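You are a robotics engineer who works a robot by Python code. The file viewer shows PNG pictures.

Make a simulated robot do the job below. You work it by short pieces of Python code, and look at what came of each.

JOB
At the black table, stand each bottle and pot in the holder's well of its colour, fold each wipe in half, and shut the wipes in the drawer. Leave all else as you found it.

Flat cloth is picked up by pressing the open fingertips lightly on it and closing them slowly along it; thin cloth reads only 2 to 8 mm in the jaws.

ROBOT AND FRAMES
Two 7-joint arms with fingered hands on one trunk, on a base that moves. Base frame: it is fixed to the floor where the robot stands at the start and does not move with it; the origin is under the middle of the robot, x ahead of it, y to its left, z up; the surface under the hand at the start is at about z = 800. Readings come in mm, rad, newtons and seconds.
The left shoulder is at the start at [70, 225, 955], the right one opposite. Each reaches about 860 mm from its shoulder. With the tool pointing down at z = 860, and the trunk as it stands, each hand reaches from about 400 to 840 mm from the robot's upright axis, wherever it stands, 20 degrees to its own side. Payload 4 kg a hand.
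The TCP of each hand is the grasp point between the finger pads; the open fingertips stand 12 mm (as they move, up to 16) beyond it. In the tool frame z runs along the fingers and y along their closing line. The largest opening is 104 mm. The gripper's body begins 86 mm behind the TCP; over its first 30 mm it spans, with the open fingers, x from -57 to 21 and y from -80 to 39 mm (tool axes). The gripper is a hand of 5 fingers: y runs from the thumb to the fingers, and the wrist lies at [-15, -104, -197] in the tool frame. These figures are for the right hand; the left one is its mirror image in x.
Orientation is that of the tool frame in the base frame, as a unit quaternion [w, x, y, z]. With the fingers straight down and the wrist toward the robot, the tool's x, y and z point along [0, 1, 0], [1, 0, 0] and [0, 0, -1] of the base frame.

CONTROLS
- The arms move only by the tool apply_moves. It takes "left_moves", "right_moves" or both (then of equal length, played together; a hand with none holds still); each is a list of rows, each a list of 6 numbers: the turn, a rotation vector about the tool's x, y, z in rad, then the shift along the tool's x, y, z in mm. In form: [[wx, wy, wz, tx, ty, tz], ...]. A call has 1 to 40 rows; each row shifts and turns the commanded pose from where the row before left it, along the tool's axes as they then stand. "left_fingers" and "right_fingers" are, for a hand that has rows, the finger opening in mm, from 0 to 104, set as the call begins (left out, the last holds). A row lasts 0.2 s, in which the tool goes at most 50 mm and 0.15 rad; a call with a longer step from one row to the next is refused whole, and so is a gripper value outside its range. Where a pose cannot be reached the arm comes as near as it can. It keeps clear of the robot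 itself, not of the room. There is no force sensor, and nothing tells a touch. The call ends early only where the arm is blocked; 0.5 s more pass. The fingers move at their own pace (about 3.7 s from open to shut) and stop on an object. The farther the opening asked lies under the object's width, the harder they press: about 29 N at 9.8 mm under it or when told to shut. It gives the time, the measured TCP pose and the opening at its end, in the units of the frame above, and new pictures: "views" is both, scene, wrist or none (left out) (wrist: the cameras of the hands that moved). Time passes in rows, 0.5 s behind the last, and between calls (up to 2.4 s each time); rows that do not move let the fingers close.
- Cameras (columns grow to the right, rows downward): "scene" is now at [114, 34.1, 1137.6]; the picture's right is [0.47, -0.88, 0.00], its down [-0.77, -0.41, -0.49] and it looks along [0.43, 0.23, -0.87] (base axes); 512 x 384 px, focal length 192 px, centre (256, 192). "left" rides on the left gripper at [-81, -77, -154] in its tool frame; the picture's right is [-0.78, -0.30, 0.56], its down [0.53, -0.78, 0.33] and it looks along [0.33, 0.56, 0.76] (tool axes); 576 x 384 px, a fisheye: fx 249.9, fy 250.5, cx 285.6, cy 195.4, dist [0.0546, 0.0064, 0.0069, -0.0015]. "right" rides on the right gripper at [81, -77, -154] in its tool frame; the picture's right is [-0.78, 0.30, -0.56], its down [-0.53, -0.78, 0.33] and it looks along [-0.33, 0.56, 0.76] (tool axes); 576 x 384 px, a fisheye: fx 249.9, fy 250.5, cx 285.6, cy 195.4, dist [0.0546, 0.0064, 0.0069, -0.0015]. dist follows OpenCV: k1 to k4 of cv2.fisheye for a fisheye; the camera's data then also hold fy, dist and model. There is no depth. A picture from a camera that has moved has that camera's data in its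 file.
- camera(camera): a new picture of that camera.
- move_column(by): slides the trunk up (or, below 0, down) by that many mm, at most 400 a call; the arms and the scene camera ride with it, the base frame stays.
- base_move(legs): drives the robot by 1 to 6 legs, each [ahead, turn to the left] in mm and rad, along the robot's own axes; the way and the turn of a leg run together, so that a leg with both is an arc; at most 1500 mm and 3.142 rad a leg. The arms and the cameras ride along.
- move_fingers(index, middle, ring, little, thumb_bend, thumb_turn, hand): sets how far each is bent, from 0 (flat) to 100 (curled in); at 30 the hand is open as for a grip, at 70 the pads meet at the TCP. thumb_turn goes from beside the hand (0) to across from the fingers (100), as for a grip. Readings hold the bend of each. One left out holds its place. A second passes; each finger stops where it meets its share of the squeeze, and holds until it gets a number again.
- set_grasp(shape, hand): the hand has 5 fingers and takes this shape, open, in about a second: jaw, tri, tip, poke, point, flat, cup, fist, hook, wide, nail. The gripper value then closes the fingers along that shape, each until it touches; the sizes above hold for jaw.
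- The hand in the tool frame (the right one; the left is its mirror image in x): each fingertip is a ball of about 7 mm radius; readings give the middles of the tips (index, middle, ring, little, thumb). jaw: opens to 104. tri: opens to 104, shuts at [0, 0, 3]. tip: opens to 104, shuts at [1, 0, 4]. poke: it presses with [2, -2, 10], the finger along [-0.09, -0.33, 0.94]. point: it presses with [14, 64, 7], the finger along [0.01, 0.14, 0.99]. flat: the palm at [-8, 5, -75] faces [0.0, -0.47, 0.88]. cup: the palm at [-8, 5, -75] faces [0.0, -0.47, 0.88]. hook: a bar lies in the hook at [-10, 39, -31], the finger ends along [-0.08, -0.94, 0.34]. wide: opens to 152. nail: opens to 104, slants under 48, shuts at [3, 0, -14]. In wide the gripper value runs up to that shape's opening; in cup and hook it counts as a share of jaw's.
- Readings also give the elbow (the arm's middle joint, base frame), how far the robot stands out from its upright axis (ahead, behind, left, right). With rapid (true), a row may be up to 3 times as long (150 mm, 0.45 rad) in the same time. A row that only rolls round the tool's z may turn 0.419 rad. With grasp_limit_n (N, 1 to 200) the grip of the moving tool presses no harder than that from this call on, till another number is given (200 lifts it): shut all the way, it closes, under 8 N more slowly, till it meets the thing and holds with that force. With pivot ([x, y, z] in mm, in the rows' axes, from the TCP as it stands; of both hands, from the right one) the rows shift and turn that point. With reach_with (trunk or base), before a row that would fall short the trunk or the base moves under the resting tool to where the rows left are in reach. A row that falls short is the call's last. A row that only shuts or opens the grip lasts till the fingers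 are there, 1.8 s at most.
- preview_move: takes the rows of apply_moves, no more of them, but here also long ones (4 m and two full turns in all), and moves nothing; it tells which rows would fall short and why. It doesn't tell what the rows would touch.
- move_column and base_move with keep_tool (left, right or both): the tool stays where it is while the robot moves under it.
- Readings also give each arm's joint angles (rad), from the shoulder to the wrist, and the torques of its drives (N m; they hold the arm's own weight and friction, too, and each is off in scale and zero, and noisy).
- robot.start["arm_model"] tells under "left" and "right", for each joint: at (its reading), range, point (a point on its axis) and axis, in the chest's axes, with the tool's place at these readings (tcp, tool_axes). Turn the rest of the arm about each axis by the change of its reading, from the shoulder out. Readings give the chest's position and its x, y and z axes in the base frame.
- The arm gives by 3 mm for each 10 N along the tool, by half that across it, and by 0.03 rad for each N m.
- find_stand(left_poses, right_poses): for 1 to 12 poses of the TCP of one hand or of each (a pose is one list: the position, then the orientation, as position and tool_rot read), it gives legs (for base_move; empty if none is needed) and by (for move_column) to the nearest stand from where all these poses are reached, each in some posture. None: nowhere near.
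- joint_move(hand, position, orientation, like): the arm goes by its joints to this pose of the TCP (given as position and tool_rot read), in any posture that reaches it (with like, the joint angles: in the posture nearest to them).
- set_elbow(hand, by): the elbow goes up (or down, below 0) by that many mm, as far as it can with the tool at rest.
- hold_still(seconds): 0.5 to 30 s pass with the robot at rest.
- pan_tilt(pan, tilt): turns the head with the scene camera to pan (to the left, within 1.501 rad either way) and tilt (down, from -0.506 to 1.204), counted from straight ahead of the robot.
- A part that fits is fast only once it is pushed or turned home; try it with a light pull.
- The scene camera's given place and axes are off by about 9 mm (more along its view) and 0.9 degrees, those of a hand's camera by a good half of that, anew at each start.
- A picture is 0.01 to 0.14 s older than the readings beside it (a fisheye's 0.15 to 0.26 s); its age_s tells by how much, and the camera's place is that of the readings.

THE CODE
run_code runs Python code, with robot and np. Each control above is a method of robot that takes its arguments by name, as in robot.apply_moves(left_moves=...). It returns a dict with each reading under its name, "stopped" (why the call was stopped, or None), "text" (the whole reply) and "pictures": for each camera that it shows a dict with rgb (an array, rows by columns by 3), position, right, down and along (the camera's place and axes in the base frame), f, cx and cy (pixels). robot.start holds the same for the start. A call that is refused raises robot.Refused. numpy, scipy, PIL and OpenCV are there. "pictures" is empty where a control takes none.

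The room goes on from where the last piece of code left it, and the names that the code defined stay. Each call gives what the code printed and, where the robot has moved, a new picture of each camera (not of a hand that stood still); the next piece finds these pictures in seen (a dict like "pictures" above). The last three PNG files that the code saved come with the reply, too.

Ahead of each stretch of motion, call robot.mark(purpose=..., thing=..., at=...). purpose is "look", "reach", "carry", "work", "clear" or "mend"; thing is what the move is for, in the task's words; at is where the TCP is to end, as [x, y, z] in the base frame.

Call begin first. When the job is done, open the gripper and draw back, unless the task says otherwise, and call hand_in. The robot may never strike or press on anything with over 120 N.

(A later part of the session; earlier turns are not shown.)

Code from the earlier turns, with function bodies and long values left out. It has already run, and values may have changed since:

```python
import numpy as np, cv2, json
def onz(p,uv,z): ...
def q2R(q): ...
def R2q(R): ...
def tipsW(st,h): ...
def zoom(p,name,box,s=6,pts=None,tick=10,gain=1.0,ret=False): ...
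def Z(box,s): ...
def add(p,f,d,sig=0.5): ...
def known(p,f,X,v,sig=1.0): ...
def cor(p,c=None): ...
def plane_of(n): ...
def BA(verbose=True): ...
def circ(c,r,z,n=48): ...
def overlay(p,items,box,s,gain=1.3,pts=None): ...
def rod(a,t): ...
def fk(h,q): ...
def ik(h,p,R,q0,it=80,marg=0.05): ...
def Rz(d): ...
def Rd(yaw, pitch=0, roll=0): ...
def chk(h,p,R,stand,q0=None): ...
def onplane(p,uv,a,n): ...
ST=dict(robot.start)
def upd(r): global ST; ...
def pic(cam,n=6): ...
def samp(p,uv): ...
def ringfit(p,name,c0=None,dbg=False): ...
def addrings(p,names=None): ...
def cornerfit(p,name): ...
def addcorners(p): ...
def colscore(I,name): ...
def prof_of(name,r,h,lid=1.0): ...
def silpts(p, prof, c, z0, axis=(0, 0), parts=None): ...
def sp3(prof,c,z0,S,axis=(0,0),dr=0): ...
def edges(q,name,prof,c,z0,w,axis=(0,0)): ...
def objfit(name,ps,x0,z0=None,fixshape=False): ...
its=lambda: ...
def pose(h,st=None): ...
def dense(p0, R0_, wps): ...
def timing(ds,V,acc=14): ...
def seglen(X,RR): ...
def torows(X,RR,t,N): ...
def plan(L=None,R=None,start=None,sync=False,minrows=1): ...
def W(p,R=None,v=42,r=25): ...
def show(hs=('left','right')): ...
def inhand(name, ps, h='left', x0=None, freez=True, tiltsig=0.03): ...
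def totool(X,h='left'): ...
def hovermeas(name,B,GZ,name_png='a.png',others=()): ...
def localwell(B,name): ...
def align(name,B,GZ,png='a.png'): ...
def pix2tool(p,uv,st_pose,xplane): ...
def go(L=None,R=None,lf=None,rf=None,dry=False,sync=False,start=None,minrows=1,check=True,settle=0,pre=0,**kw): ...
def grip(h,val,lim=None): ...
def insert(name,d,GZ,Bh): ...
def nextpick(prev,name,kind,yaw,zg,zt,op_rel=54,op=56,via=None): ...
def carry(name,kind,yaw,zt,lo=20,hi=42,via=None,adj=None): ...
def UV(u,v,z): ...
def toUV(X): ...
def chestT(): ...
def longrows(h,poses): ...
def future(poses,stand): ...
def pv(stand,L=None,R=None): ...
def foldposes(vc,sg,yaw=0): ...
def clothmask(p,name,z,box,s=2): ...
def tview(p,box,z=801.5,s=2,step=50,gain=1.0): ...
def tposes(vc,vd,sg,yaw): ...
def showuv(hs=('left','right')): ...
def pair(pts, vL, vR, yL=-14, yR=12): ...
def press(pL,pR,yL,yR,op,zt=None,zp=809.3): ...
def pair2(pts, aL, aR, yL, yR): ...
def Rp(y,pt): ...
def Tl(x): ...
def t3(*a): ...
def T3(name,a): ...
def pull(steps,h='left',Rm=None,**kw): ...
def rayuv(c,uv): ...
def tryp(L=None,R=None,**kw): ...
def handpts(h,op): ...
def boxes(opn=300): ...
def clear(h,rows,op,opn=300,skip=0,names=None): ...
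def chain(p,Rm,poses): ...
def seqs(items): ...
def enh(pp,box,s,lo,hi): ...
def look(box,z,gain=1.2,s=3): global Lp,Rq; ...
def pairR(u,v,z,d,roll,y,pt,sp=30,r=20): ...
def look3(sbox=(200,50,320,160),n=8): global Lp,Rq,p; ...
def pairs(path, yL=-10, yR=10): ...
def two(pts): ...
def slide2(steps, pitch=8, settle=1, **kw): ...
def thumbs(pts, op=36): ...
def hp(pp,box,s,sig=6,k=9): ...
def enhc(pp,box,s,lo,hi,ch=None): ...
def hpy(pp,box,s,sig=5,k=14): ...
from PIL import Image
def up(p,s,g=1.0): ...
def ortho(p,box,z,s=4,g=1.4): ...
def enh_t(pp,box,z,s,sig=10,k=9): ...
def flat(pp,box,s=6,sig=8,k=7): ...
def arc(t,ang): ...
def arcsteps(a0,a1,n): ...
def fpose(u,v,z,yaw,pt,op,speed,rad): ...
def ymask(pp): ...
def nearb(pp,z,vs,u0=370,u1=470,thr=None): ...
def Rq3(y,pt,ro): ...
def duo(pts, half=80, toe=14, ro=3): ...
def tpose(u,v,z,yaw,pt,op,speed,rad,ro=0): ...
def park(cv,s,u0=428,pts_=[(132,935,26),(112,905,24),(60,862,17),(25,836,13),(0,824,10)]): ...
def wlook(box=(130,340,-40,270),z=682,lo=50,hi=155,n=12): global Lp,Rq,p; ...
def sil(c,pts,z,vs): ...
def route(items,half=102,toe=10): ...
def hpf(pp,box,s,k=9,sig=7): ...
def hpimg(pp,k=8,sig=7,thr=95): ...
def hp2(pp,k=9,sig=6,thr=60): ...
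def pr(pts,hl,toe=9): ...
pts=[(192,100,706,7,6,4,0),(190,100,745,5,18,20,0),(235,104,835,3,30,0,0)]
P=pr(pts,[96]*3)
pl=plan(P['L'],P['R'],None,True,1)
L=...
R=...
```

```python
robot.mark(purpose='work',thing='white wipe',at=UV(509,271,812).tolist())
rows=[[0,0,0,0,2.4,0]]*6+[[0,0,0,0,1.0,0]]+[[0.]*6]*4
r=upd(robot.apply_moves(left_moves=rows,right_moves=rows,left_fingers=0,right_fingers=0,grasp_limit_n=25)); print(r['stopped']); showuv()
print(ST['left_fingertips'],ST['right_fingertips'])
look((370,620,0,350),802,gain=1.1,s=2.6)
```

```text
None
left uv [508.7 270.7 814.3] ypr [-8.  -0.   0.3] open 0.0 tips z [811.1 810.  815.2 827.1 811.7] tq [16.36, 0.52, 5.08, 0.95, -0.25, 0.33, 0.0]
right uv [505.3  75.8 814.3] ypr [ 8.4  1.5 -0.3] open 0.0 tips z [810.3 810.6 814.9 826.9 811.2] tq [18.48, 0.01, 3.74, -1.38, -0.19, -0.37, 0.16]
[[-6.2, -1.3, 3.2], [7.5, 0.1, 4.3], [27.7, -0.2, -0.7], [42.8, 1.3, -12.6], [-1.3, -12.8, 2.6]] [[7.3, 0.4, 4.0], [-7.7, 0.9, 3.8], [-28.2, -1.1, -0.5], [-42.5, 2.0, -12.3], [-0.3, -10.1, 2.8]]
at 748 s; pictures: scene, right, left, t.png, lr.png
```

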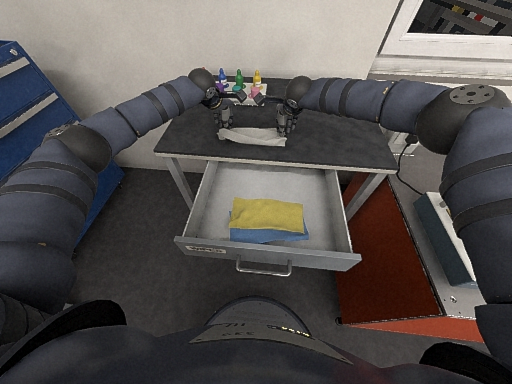

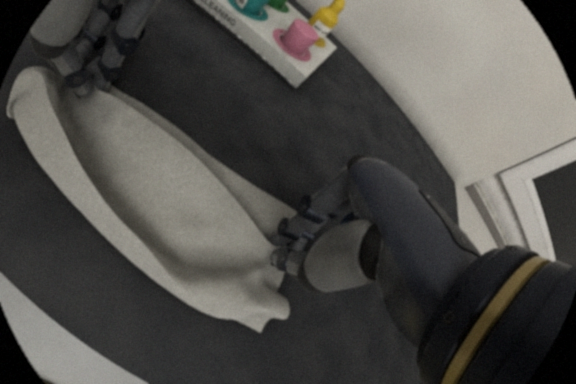

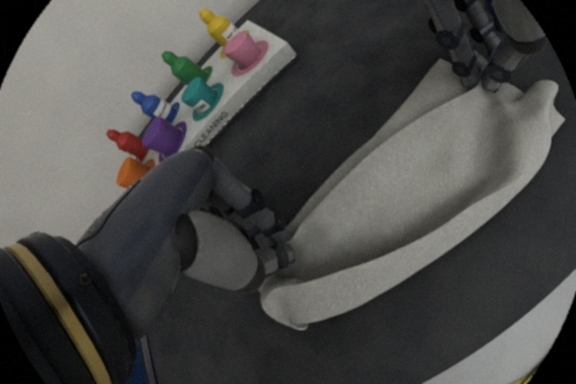

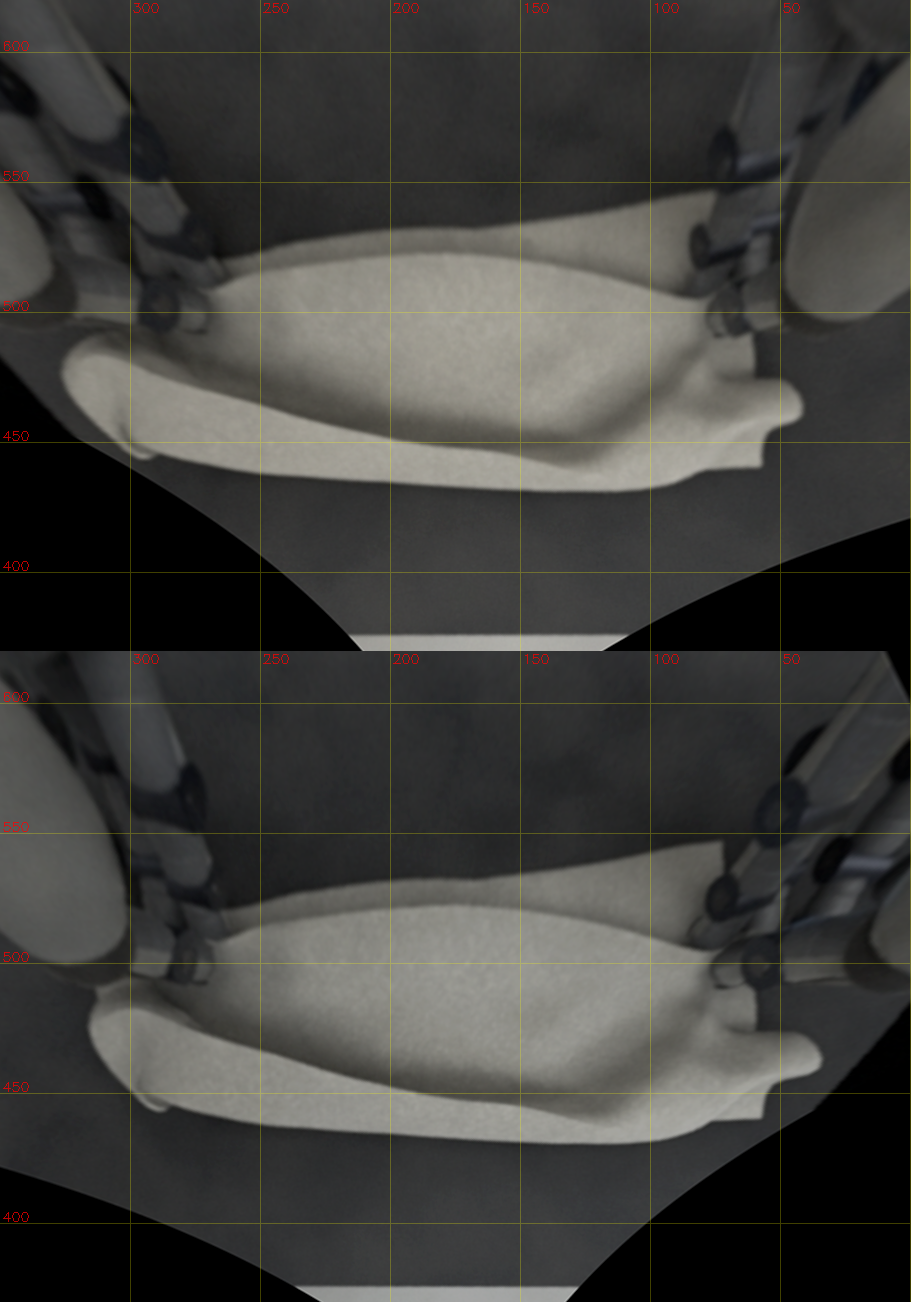

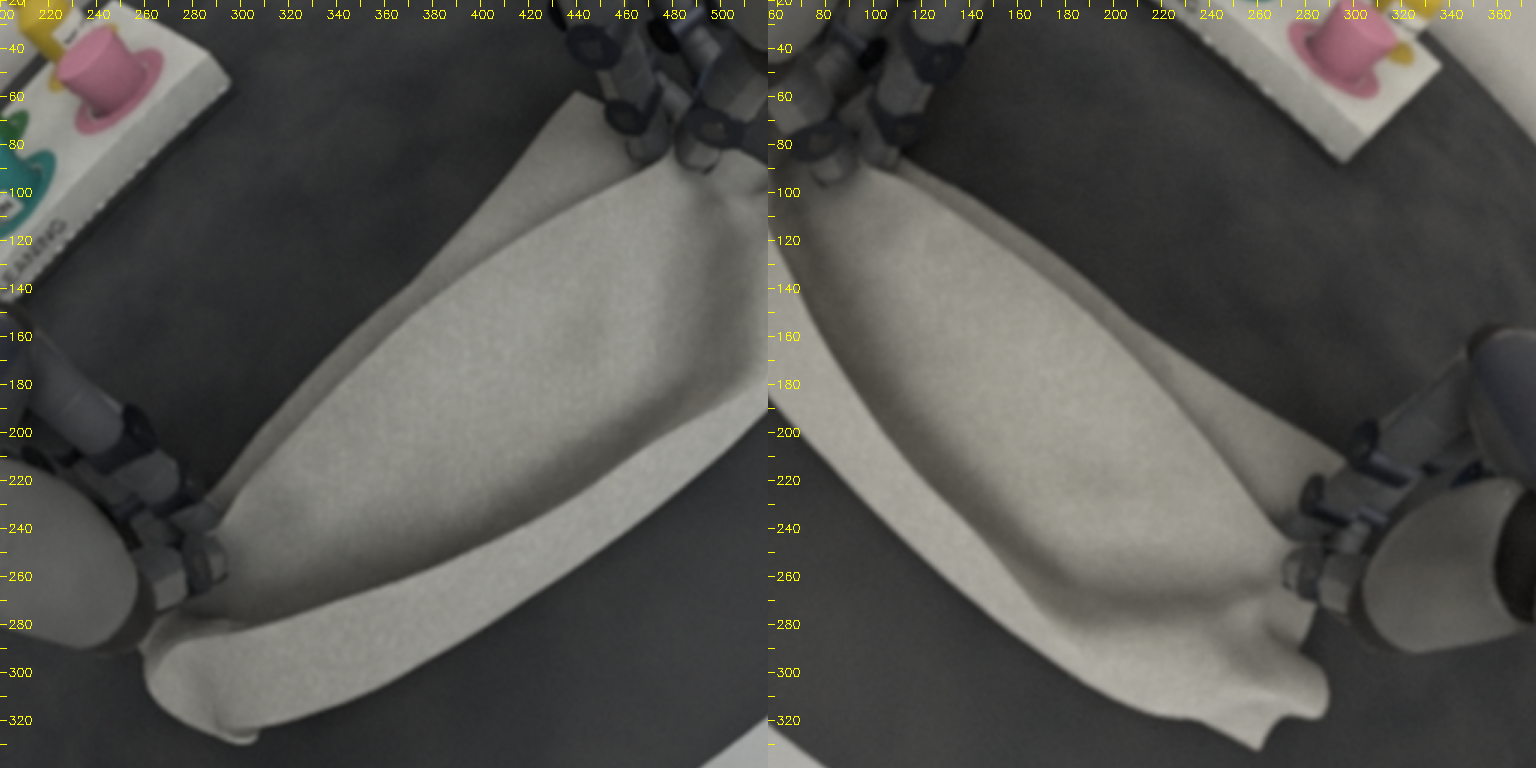

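```python
robot.mark(purpose='work',thing='white wipe',at=UV(440,262,1022).tolist())
g=3
pts=[(503,173,850+g,1,12,16,1.5),(470,172,930+g,5,18,30,0),(440,160,1022+g,10,20,0,0)]
P=pr(pts,[98.5,100,100],toe=8)
print(tryp(**P,sync=True))
r=go(**P,sync=True,settle=3); showuv()
print(ST['left_fingertips'],ST['right_fingertips'])
Lp=pic('left',6); Rq=pic('right',6); p=pic('scene',8)
Image.fromarray(np.hstack([enhc(Lp,(220,20,576,384),2.2,30,170),enhc(Rq,(0,20,356,384),2.2,30,170)])).save('lr2.png')
zoom(p,'s3.png',(180,40,340,170),s=8,gain=1.1)
```

```text
(14, 'every row is in reach')
left [ 403.4  315.6 1021. ] yaw/pitch/roll [-0.4  9.3  1.4] open 0.0 elbow [55.0, 520.0, 1082.0] q [1.65, 0.66, -1.23, 1.58, 1.06, -1.37, 0.74]
right [ 429.5  117.4 1022.8] yaw/pitch/roll [15.4  9.4 -1.4] open 0.0 elbow [156.0, -203.0, 1209.0] q [2.1, 0.34, -1.89, 1.45, -1.77, 1.06, -2.06]
t 751.0 base [-229.5, 71.3, 0.132] chest z 1054.6
left uv [ 441.1  260.2 1021. ] ypr [-7.9  9.3  1.4] open 0.0 tips z [1017.5 1017.  1022.3 1034.7 1017. ] tq [17.06, -0.65, 7.47, -0.19, -0.73, 0.73, 0.01]
right uv [ 441.1   60.3 1022.8] ypr [ 7.9  9.4 -1.4] open 0.0 tips z [1018.8 1019.4 1023.8 1036.2 1018.4] tq [17.87, 0.05, 5.45, -2.82, -0.68, -0.33, 0.1]
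[[-6.2, -1.3, 3.2], [7.5, 0.1, 4.3], [27.7, -0.2, -0.7], [42.8, 1.3, -12.6], [-1.4, -12.4, 2.0]] [[7.3, 0.4, 4.0], [-7.7, 0.9, 3.8], [-28.2, -1.1, -0.5], [-42.5, 2.0, -12.3], [-0.3, -10.1, 2.8]]
at 753 s; pictures: scene, right, left, lr2.png, s3.png
```

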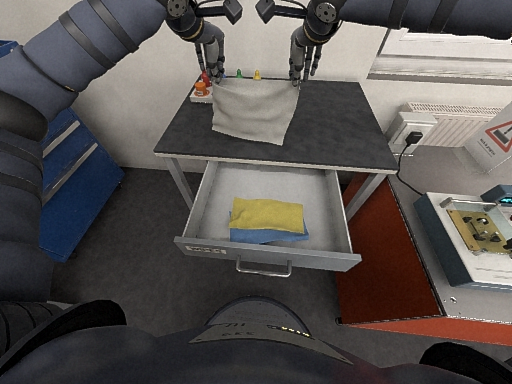

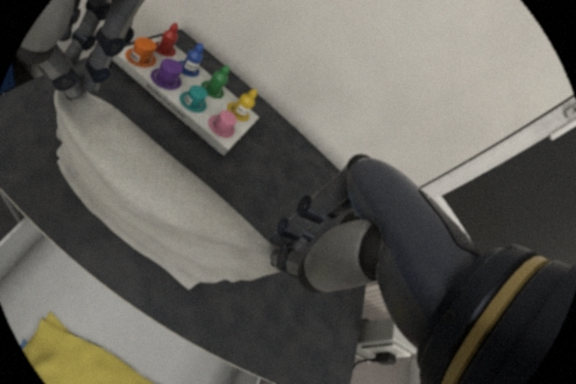

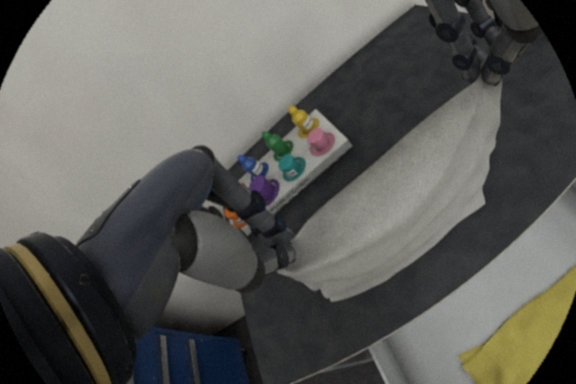

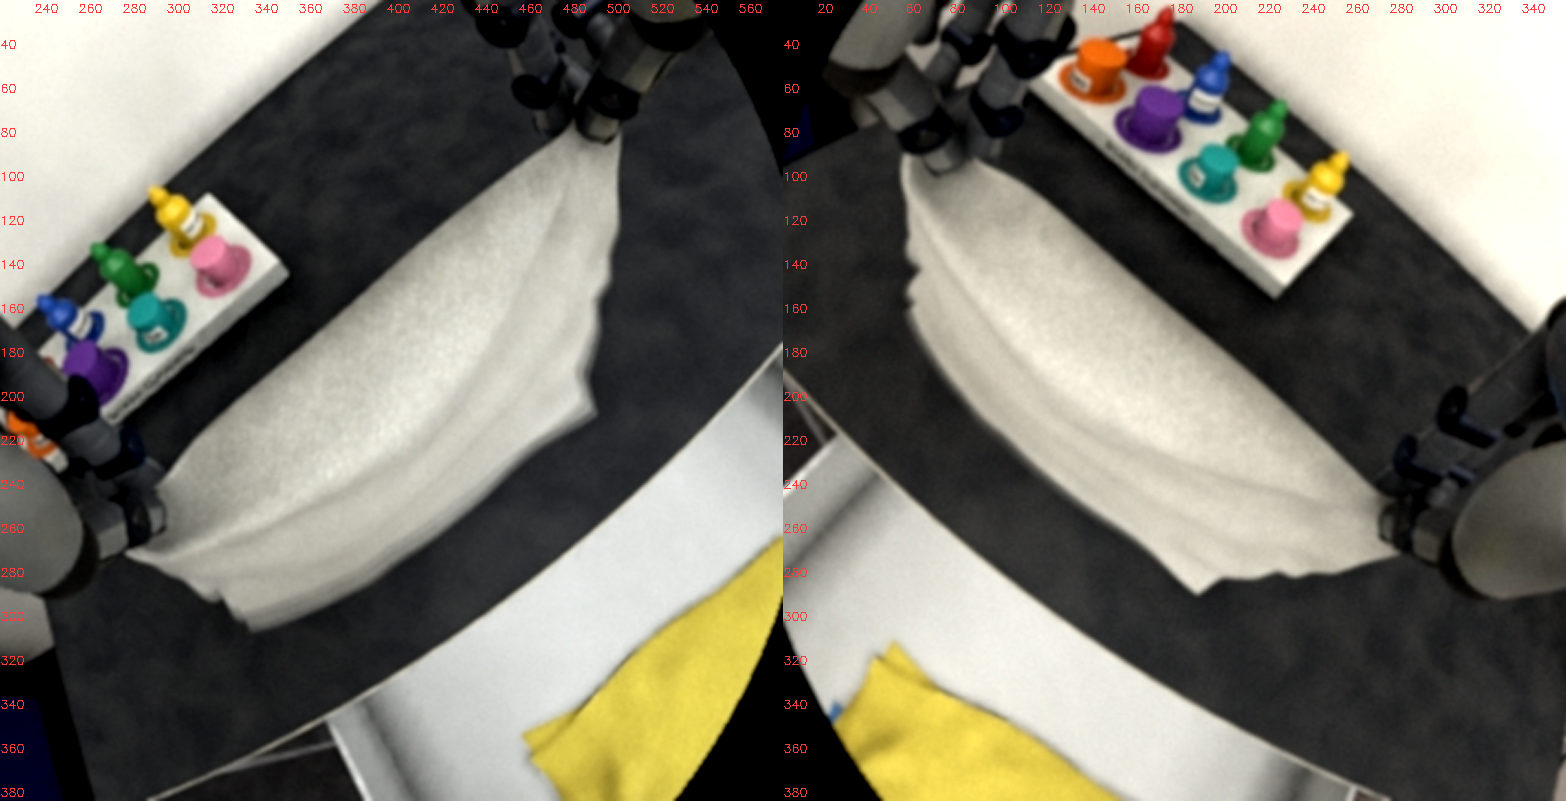

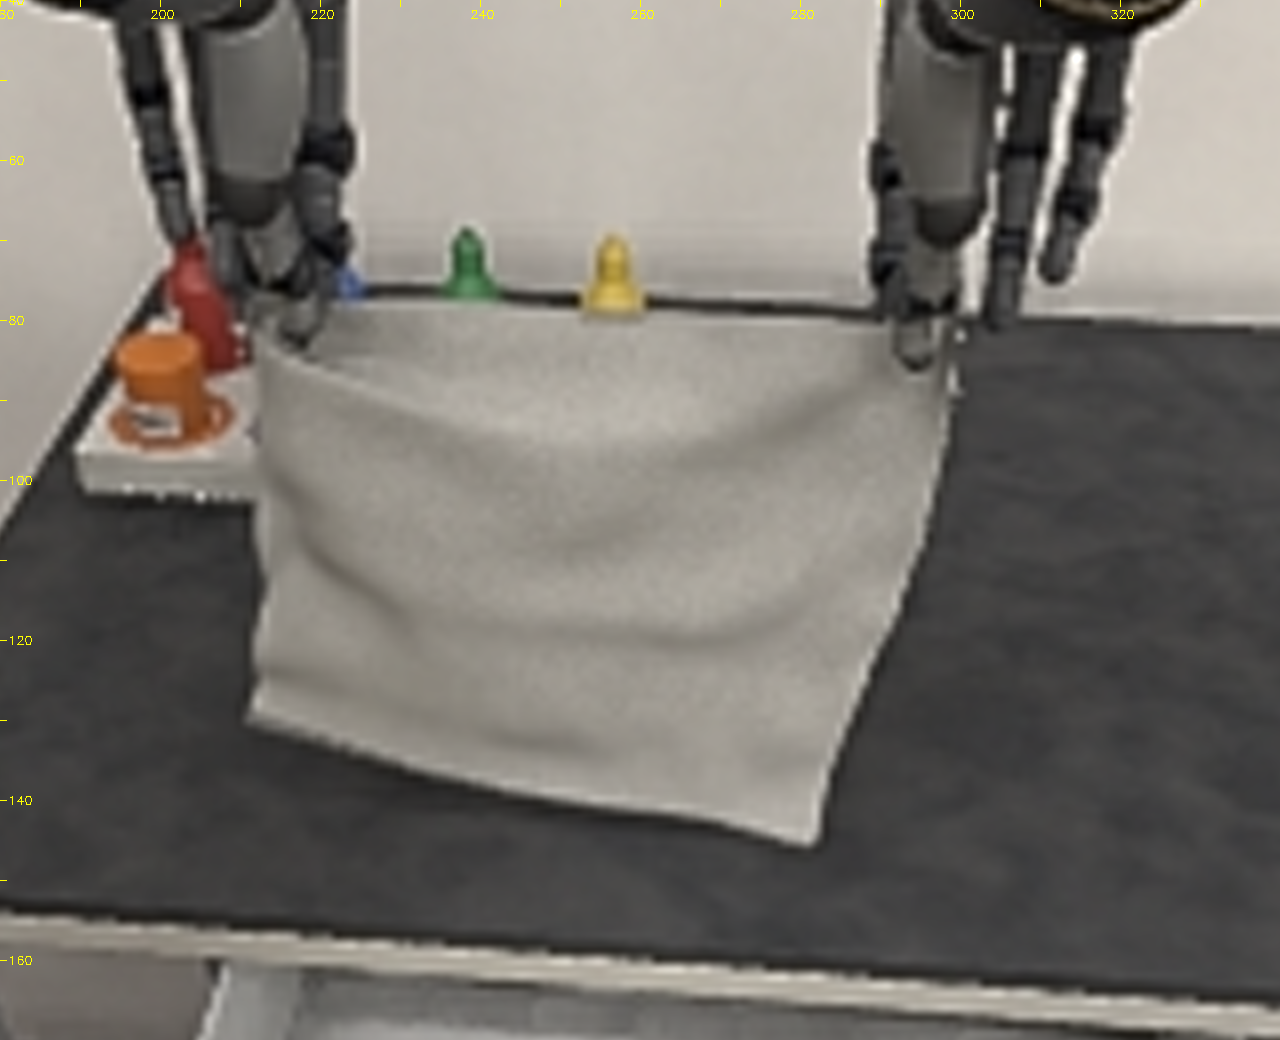

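```python
Lp=pic('left',10); Rq=pic('right',10); p=pic('scene',16)
Image.fromarray(np.hstack([enhc(Lp,(260,220,380,330),6.5,40,160),enhc(Rq,(30,70,150,180),6.5,40,160)])).save('lr2.png')
Image.fromarray(enhc(p,(200,70,310,155),12,110,190)).save('s.png')
cL,cR,cS=cor(Lp),cor(Rq),cor(p)
a=T3('bottom left',[(cL,(332,306)),(cR,(56,162)),(cS,(210.7,130))])
b=T3('bottom right',[(cL,(490,207)),(cR,(187,290)),(cS,(282,146))])
tl=toUV(tipsW(ST,'left')[4]); tr=toUV(tipsW(ST,'right')[4])
print(tl,tr,np.linalg.norm(a-tl),np.linalg.norm(b-tr),np.linalg.norm(a-b))
```

```text
bottom left [437.4 311.7 850.2] [[-0.3, -1.6], [-1.3, 0.9], [-0.1, 0.0]]
bottom right [428.3  68.5 811.1] [[-2.0, -1.4], [-0.1, 2.6], [-0.3, -0.0]]
[ 429.2  260.5 1017. ] [ 431.8   58.7 1018.4] 174.6823463213455 207.54309092693714 246.48898025570546
at 753 s; pictures: lr2.png, s.png
```

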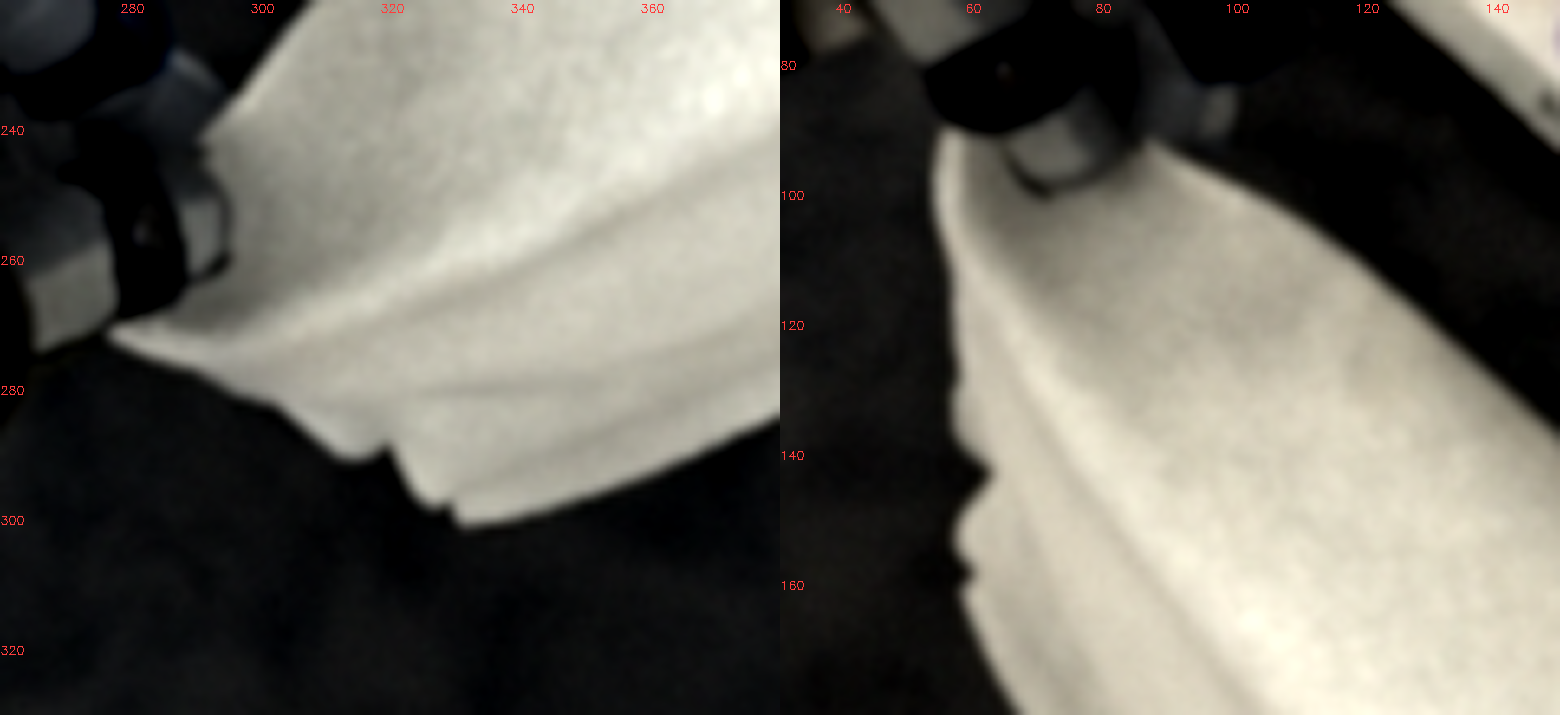

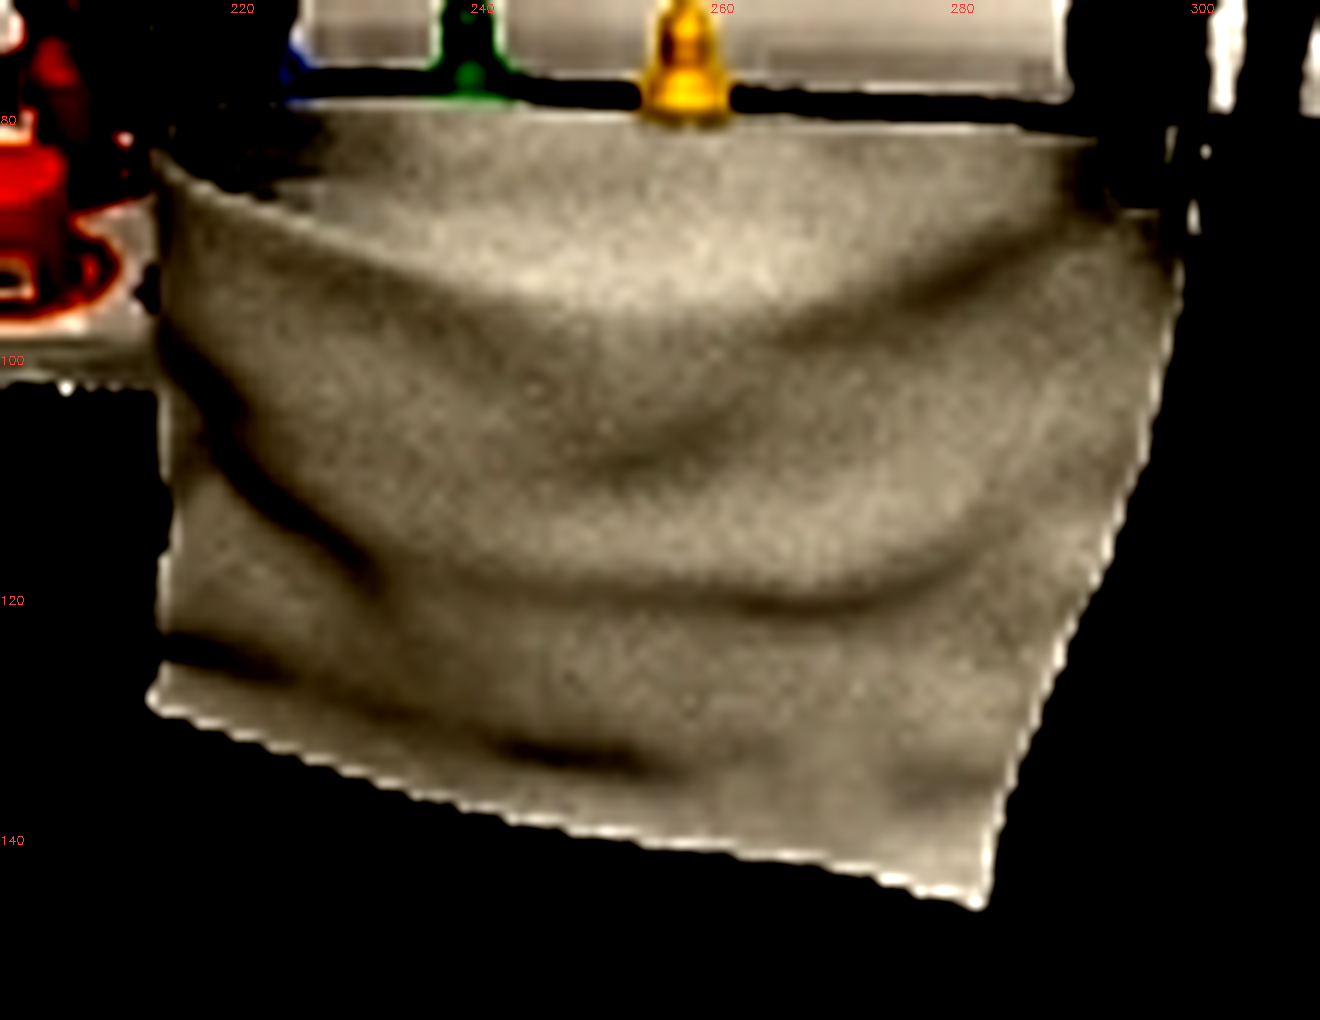

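```python
robot.mark(purpose='carry',thing='white wipe',at=UV(322,198,875).tolist())
def lr(pts,toe=8):
    # (uL,vL,zL,uR,vR,zR,pitch,speed,radius)
    return dict(L=[W(UV(*q[0:3]),Rp(-toe,q[6]),v=q[7],r=q[8]) for q in pts],R=[W(UV(*q[3:6]),Rp(toe,q[6]),v=q[7],r=q[8]) for q in pts])
P=lr([(345,212,1002,345,13,1024,9,20,40),(324,196,873,324,-2,907,8,20,0)])
print(tryp(**P,sync=True))
r=go(**P,sync=True,settle=4); showuv()
print(ST['left_fingertips'],ST['right_fingertips'])
Lp=pic('left',10); Rq=pic('right',10); p=pic('scene',10)
Image.fromarray(np.hstack([enhc(Lp,(220,20,576,384),2.2,50,170),enhc(Rq,(0,20,356,384),2.2,50,170)])).save('lr2.png')
Image.fromarray(enhc(p,(200,120,340,240),9,70,210)).save('s.png')
```

```text
(13, 'every row is in reach')
left [295.9 236.1 872.6] yaw/pitch/roll [-0.8  8.1  1. ] open 0.0 elbow [43.0, 533.0, 1017.0] q [1.42, 0.72, -1.4, 2.09, 0.76, -1.42, 1.22]
right [322.5  41.  905.8] yaw/pitch/roll [15.6  8.1 -1.2] open 0.0 elbow [137.0, -295.0, 1178.0] q [2.07, 0.64, -2.04, 2.07, -2.13, 1.08, -1.64]
t 756.7 base [-229.5, 71.3, 0.132] chest z 1053.4
left uv [324.2 195.5 872.6] ypr [-8.3  8.1  1. ] open 0.0 tips z [869.1 868.5 873.8 886.  868.8] tq [14.69, 1.06, 7.4, 0.13, -0.94, 0.17, -0.04]
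right uv [325.1  -1.4 905.8] ypr [ 8.1  8.1 -1.2] open 0.0 tips z [901.7 902.3 906.7 919.1 901.6] tq [15.53, -1.96, 5.81, -1.95, -0.75, 0.07, 0.11]
[[-6.2, -1.3, 3.2], [7.5, 0.1, 4.3], [27.7, -0.2, -0.7], [42.8, 1.3, -12.6], [-1.4, -12.4, 2.0]] [[7.3, 0.4, 4.0], [-7.7, 0.9, 3.8], [-28.2, -1.1, -0.5], [-42.5, 2.0, -12.3], [-0.3, -10.1, 2.8]]
at 757 s; pictures: scene, right, left, lr2.png, s.png
```

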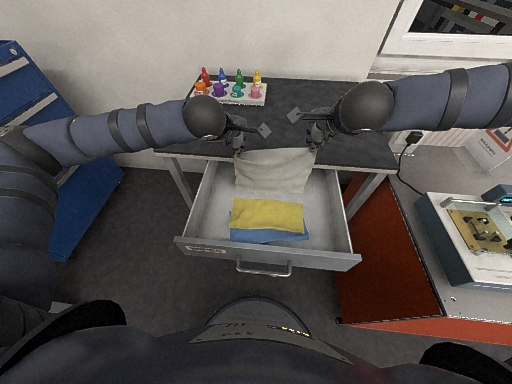

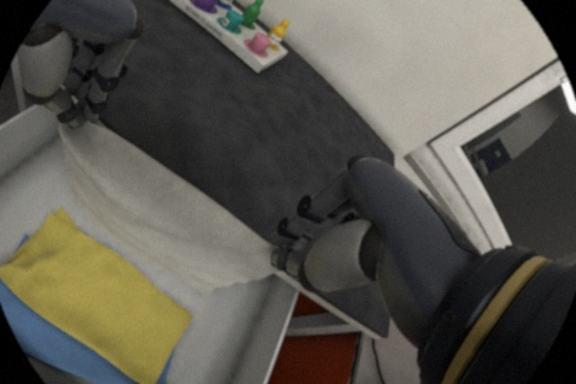

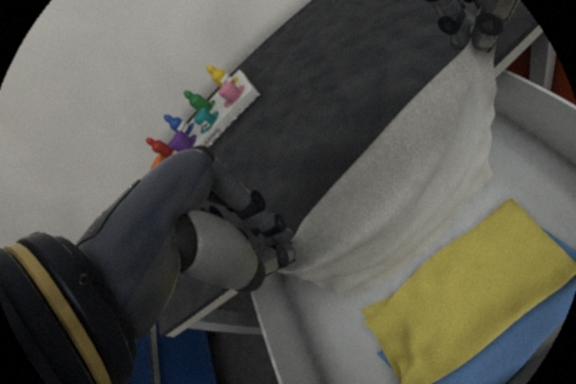

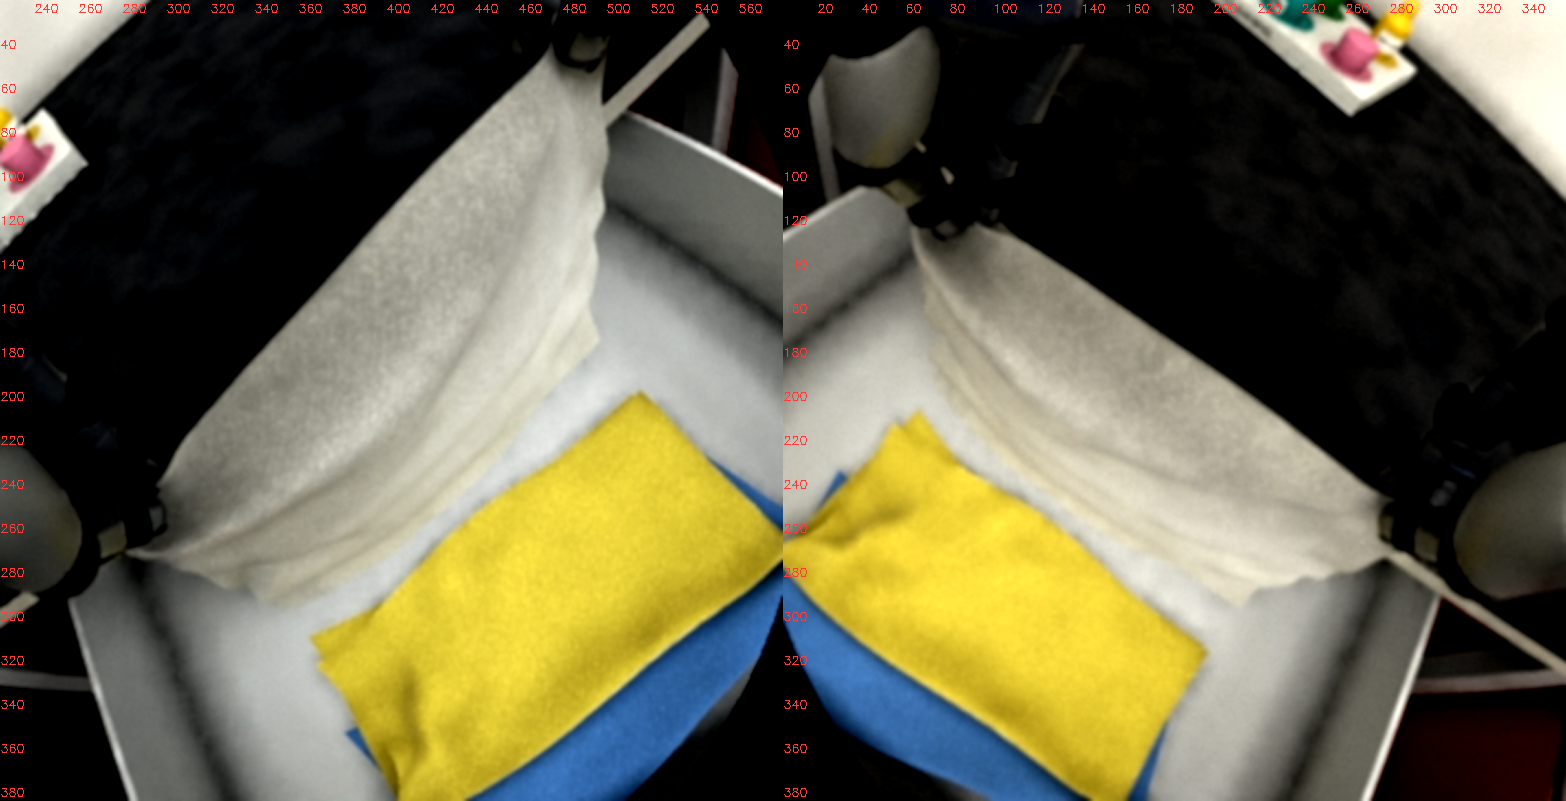

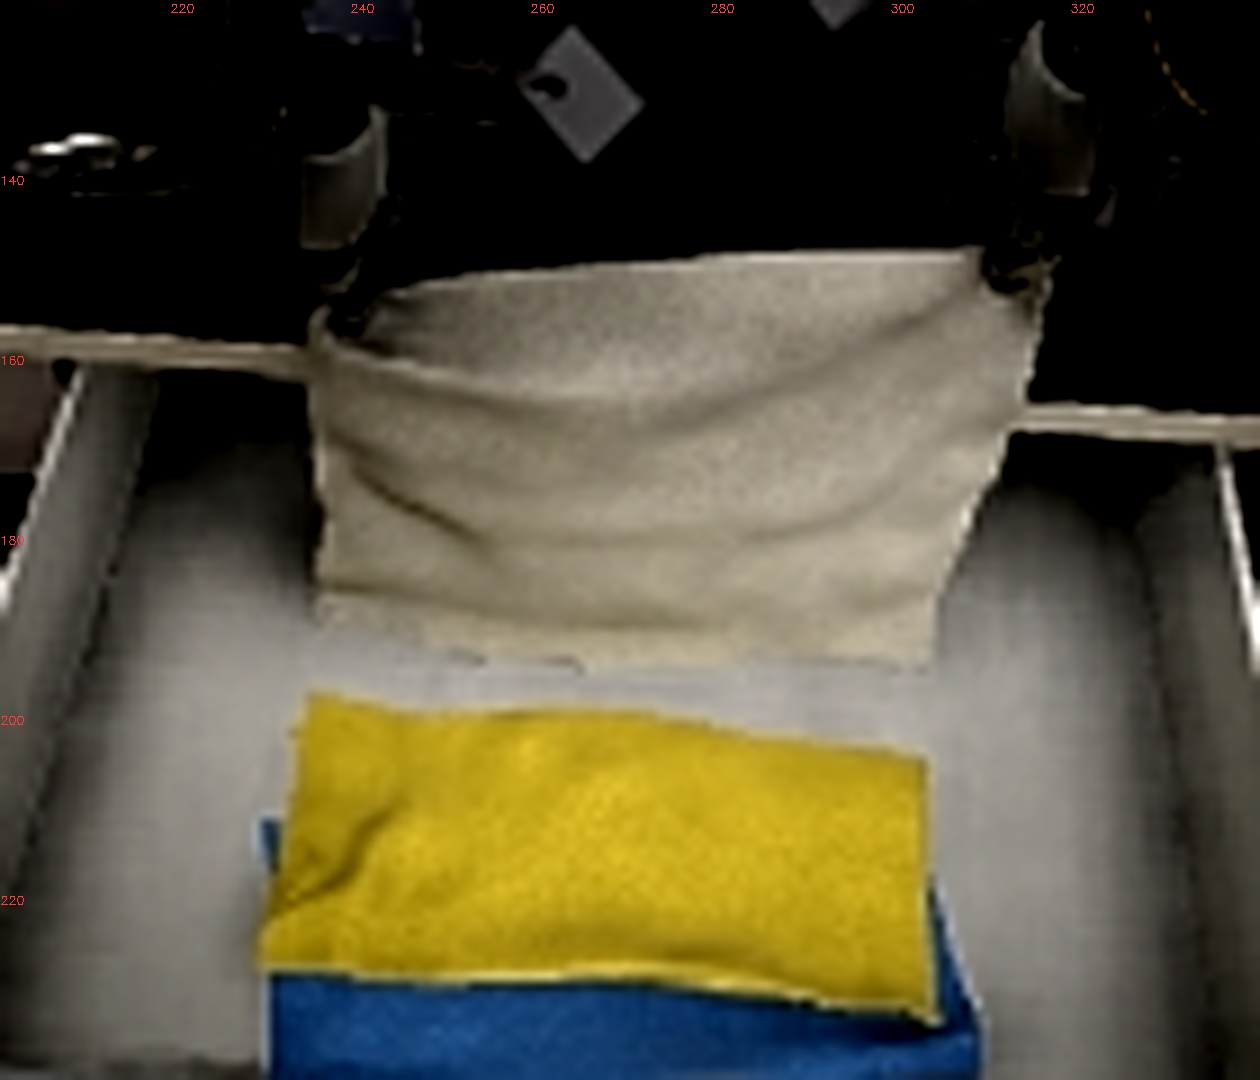

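```python
cL,cR,cS=cor(Lp),cor(Rq),cor(p)
T3('bottom left',[(cL,(343,296)),(cR,(66,185)),(cS,(234.5,189.5))])
T3('bottom right',[(cL,(491.5,174.5)),(cR,(207,293.5)),(cS,(303.3,194))])
T3('bottom mid',[(cL,(420,252)),(cR,(122,245)),(cS,(270,194.5))])
P=lr([(322,196,856,322,-2,890,8,12,8),(280,196,830,280,-2,864,7,15,20),(222,196.5,782,220,-2.5,814,4,15,20),(184,197,748,178,-3,776,2,12,0)])
print(tryp(**P,sync=True))
pl=plan(P['L'],P['R'],None,True,1)
for h in ('left','right'): print(h,clear(h,pl[h][0],0))
```

```text
bottom left [316.6 228.1 694.7] [[1.6, 1.3], [1.9, 2.7], [-1.3, -1.2]]
bottom right [326.3 -25.  682.6] [[-0.6, 0.5], [1.0, 1.1], [-0.3, -0.1]]
bottom mid [304.9 108.3 696.7] [[4.9, -2.2], [3.9, 4.5], [-3.9, -1.2]]
(16, 'every row is in reach')
left {}
right {}
at 757 s; pictures: scene
```

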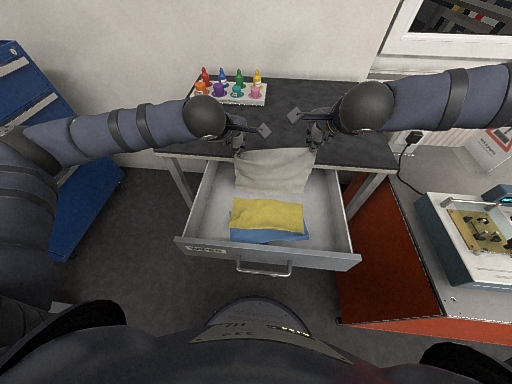

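```python
robot.mark(purpose='work',thing='white wipe',at=UV(186,197,752).tolist())
P=lr([(312,196,854,312,-2,893,8,10,8),(268,196,829,268,-2,866,7,14,20),(218,196.5,786,214,-2.5,818,4,14,20),(186,197,752,177,-3,779,2,11,0)])
r=go(**P,sync=True,settle=2); showuv()
print(ST['left_fingertips'],ST['right_fingertips'])
Lp=pic('left',10); Rq=pic('right',10); p=pic('scene',10)
Image.fromarray(np.hstack([enhc(Lp,(200,0,576,384),2.1,30,150),enhc(Rq,(0,0,376,384),2.1,30,150)])).save('lr2.png')
Image.fromarray(enhc(p,(200,160,340,260),10,50,200)).save('s.png')
```

```text
left [159.2 219.4 751.3] yaw/pitch/roll [-0.3  2.1  0.2] open 0.0 elbow [9.0, 543.0, 950.0] q [1.14, 0.77, -1.6, 2.4, 0.44, -1.53, 1.51]
right [175.4  20.  779. ] yaw/pitch/roll [15.5  2.1 -0.3] open 0.0 elbow [163.0, -288.0, 1107.0] q [1.8, 0.62, -2.17, 2.46, -2.52, 1.32, -1.2]
t 760.8 base [-229.5, 71.3, 0.132] chest z 1054.2
left uv [186.5 196.7 751.3] ypr [-7.8  2.1  0.2] open 0.0 tips z [748.  747.  752.1 764.1 748.8] tq [11.43, 1.77, 5.47, 2.04, -0.88, -0.39, 0.0]
right uv [176.5  -3.1 779. ] ypr [ 8.   2.1 -0.3] open 0.0 tips z [775.  775.3 779.6 791.6 775.8] tq [13.31, -0.33, 4.12, 1.02, -0.44, 0.34, 0.02]
[[-6.2, -1.3, 3.2], [7.5, 0.1, 4.3], [27.7, -0.2, -0.7], [42.8, 1.3, -12.6], [-1.4, -12.4, 2.0]] [[7.3, 0.4, 4.0], [-7.7, 0.9, 3.8], [-28.2, -1.1, -0.5], [-42.5, 2.0, -12.3], [-0.3, -10.1, 2.8]]
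at 761 s; pictures: scene, right, left, lr2.png, s.png
```

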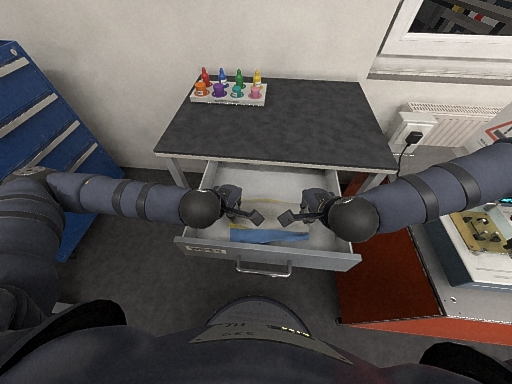

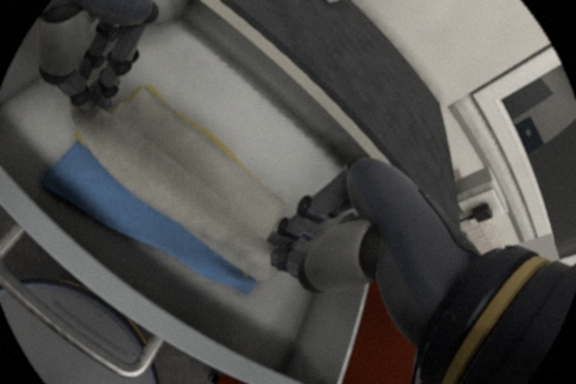

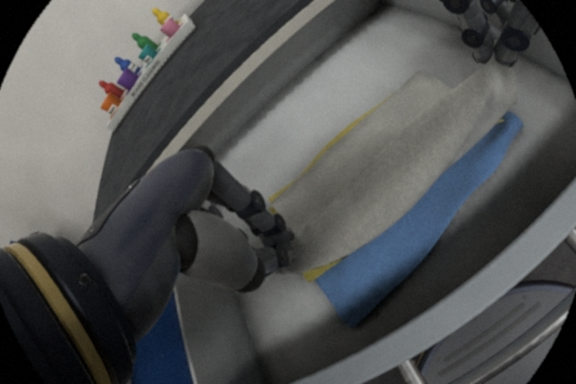

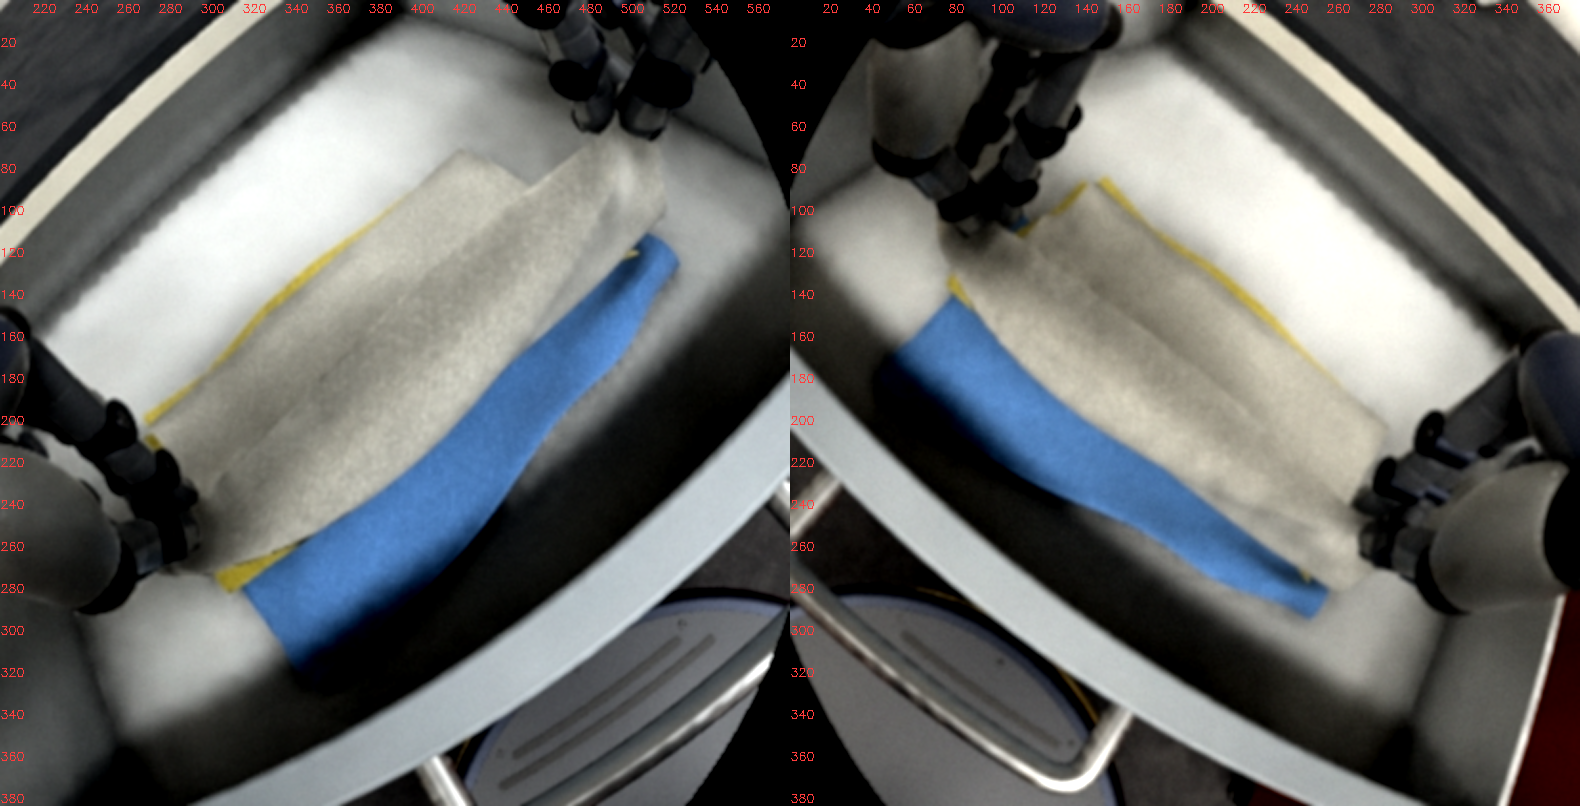

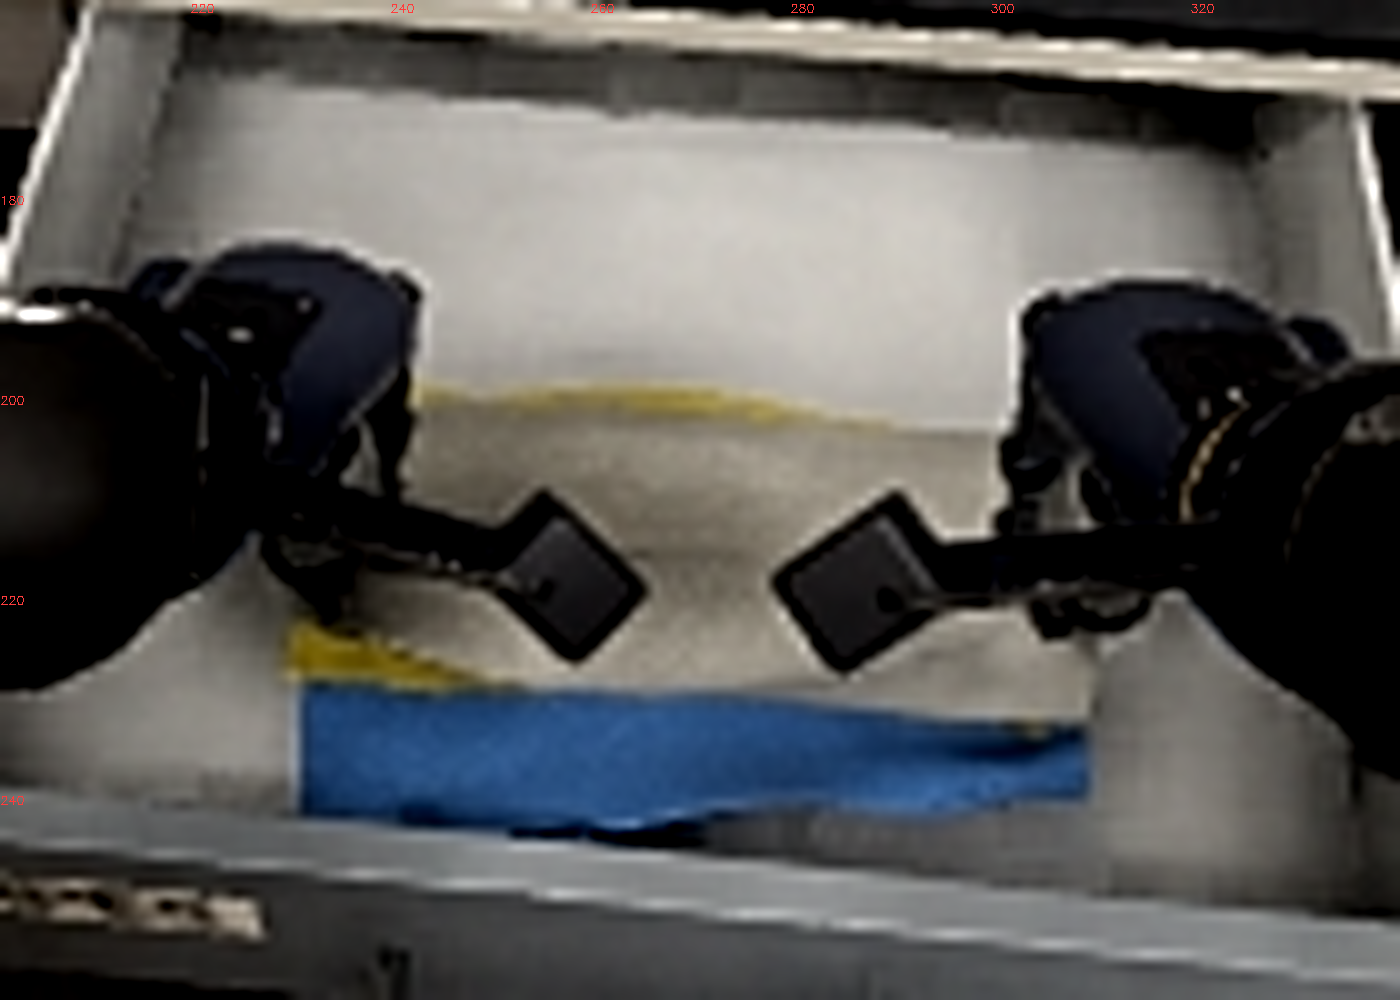

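```python
cL,cR,cS=cor(Lp),cor(Rq),cor(p)
print('left corner',toUV(onz(cR,np.array([143.5,85.]),680)))
T3('right corner',[(cL,(419,71)),(cR,(282,202))])
print(toUV(onz(cL,np.array([419,71.]),679)),toUV(onz(cR,np.array([282,202.]),679)))
T3('right loop',[(cL,(516,101)),(cR,(258,281))])
a=tview(Rq,(130,330,-60,260),z=680,s=3.3,gain=1.0); b=tview(Lp,(130,330,-60,260),z=680,s=3.3,gain=1.0)
im=np.clip((np.vstack([a,b]).astype(float)-40)/110,0,1)*255
Image.fromarray(im.astype(np.uint8)).save('t3.png')
```

```text
left corner [280.5 222.1 680. ]
right corner [276.6 -13.7 688.3] [[-0.1, -0.1], [-0.0, 0.1]]
[284.6 -19.8 679. ] [284.1 -16.9 679. ]
right loop [161.3 -21.2 718. ] [[-0.0, -0.0], [-0.0, 0.0]]
at 761 s; pictures: t3.png
```

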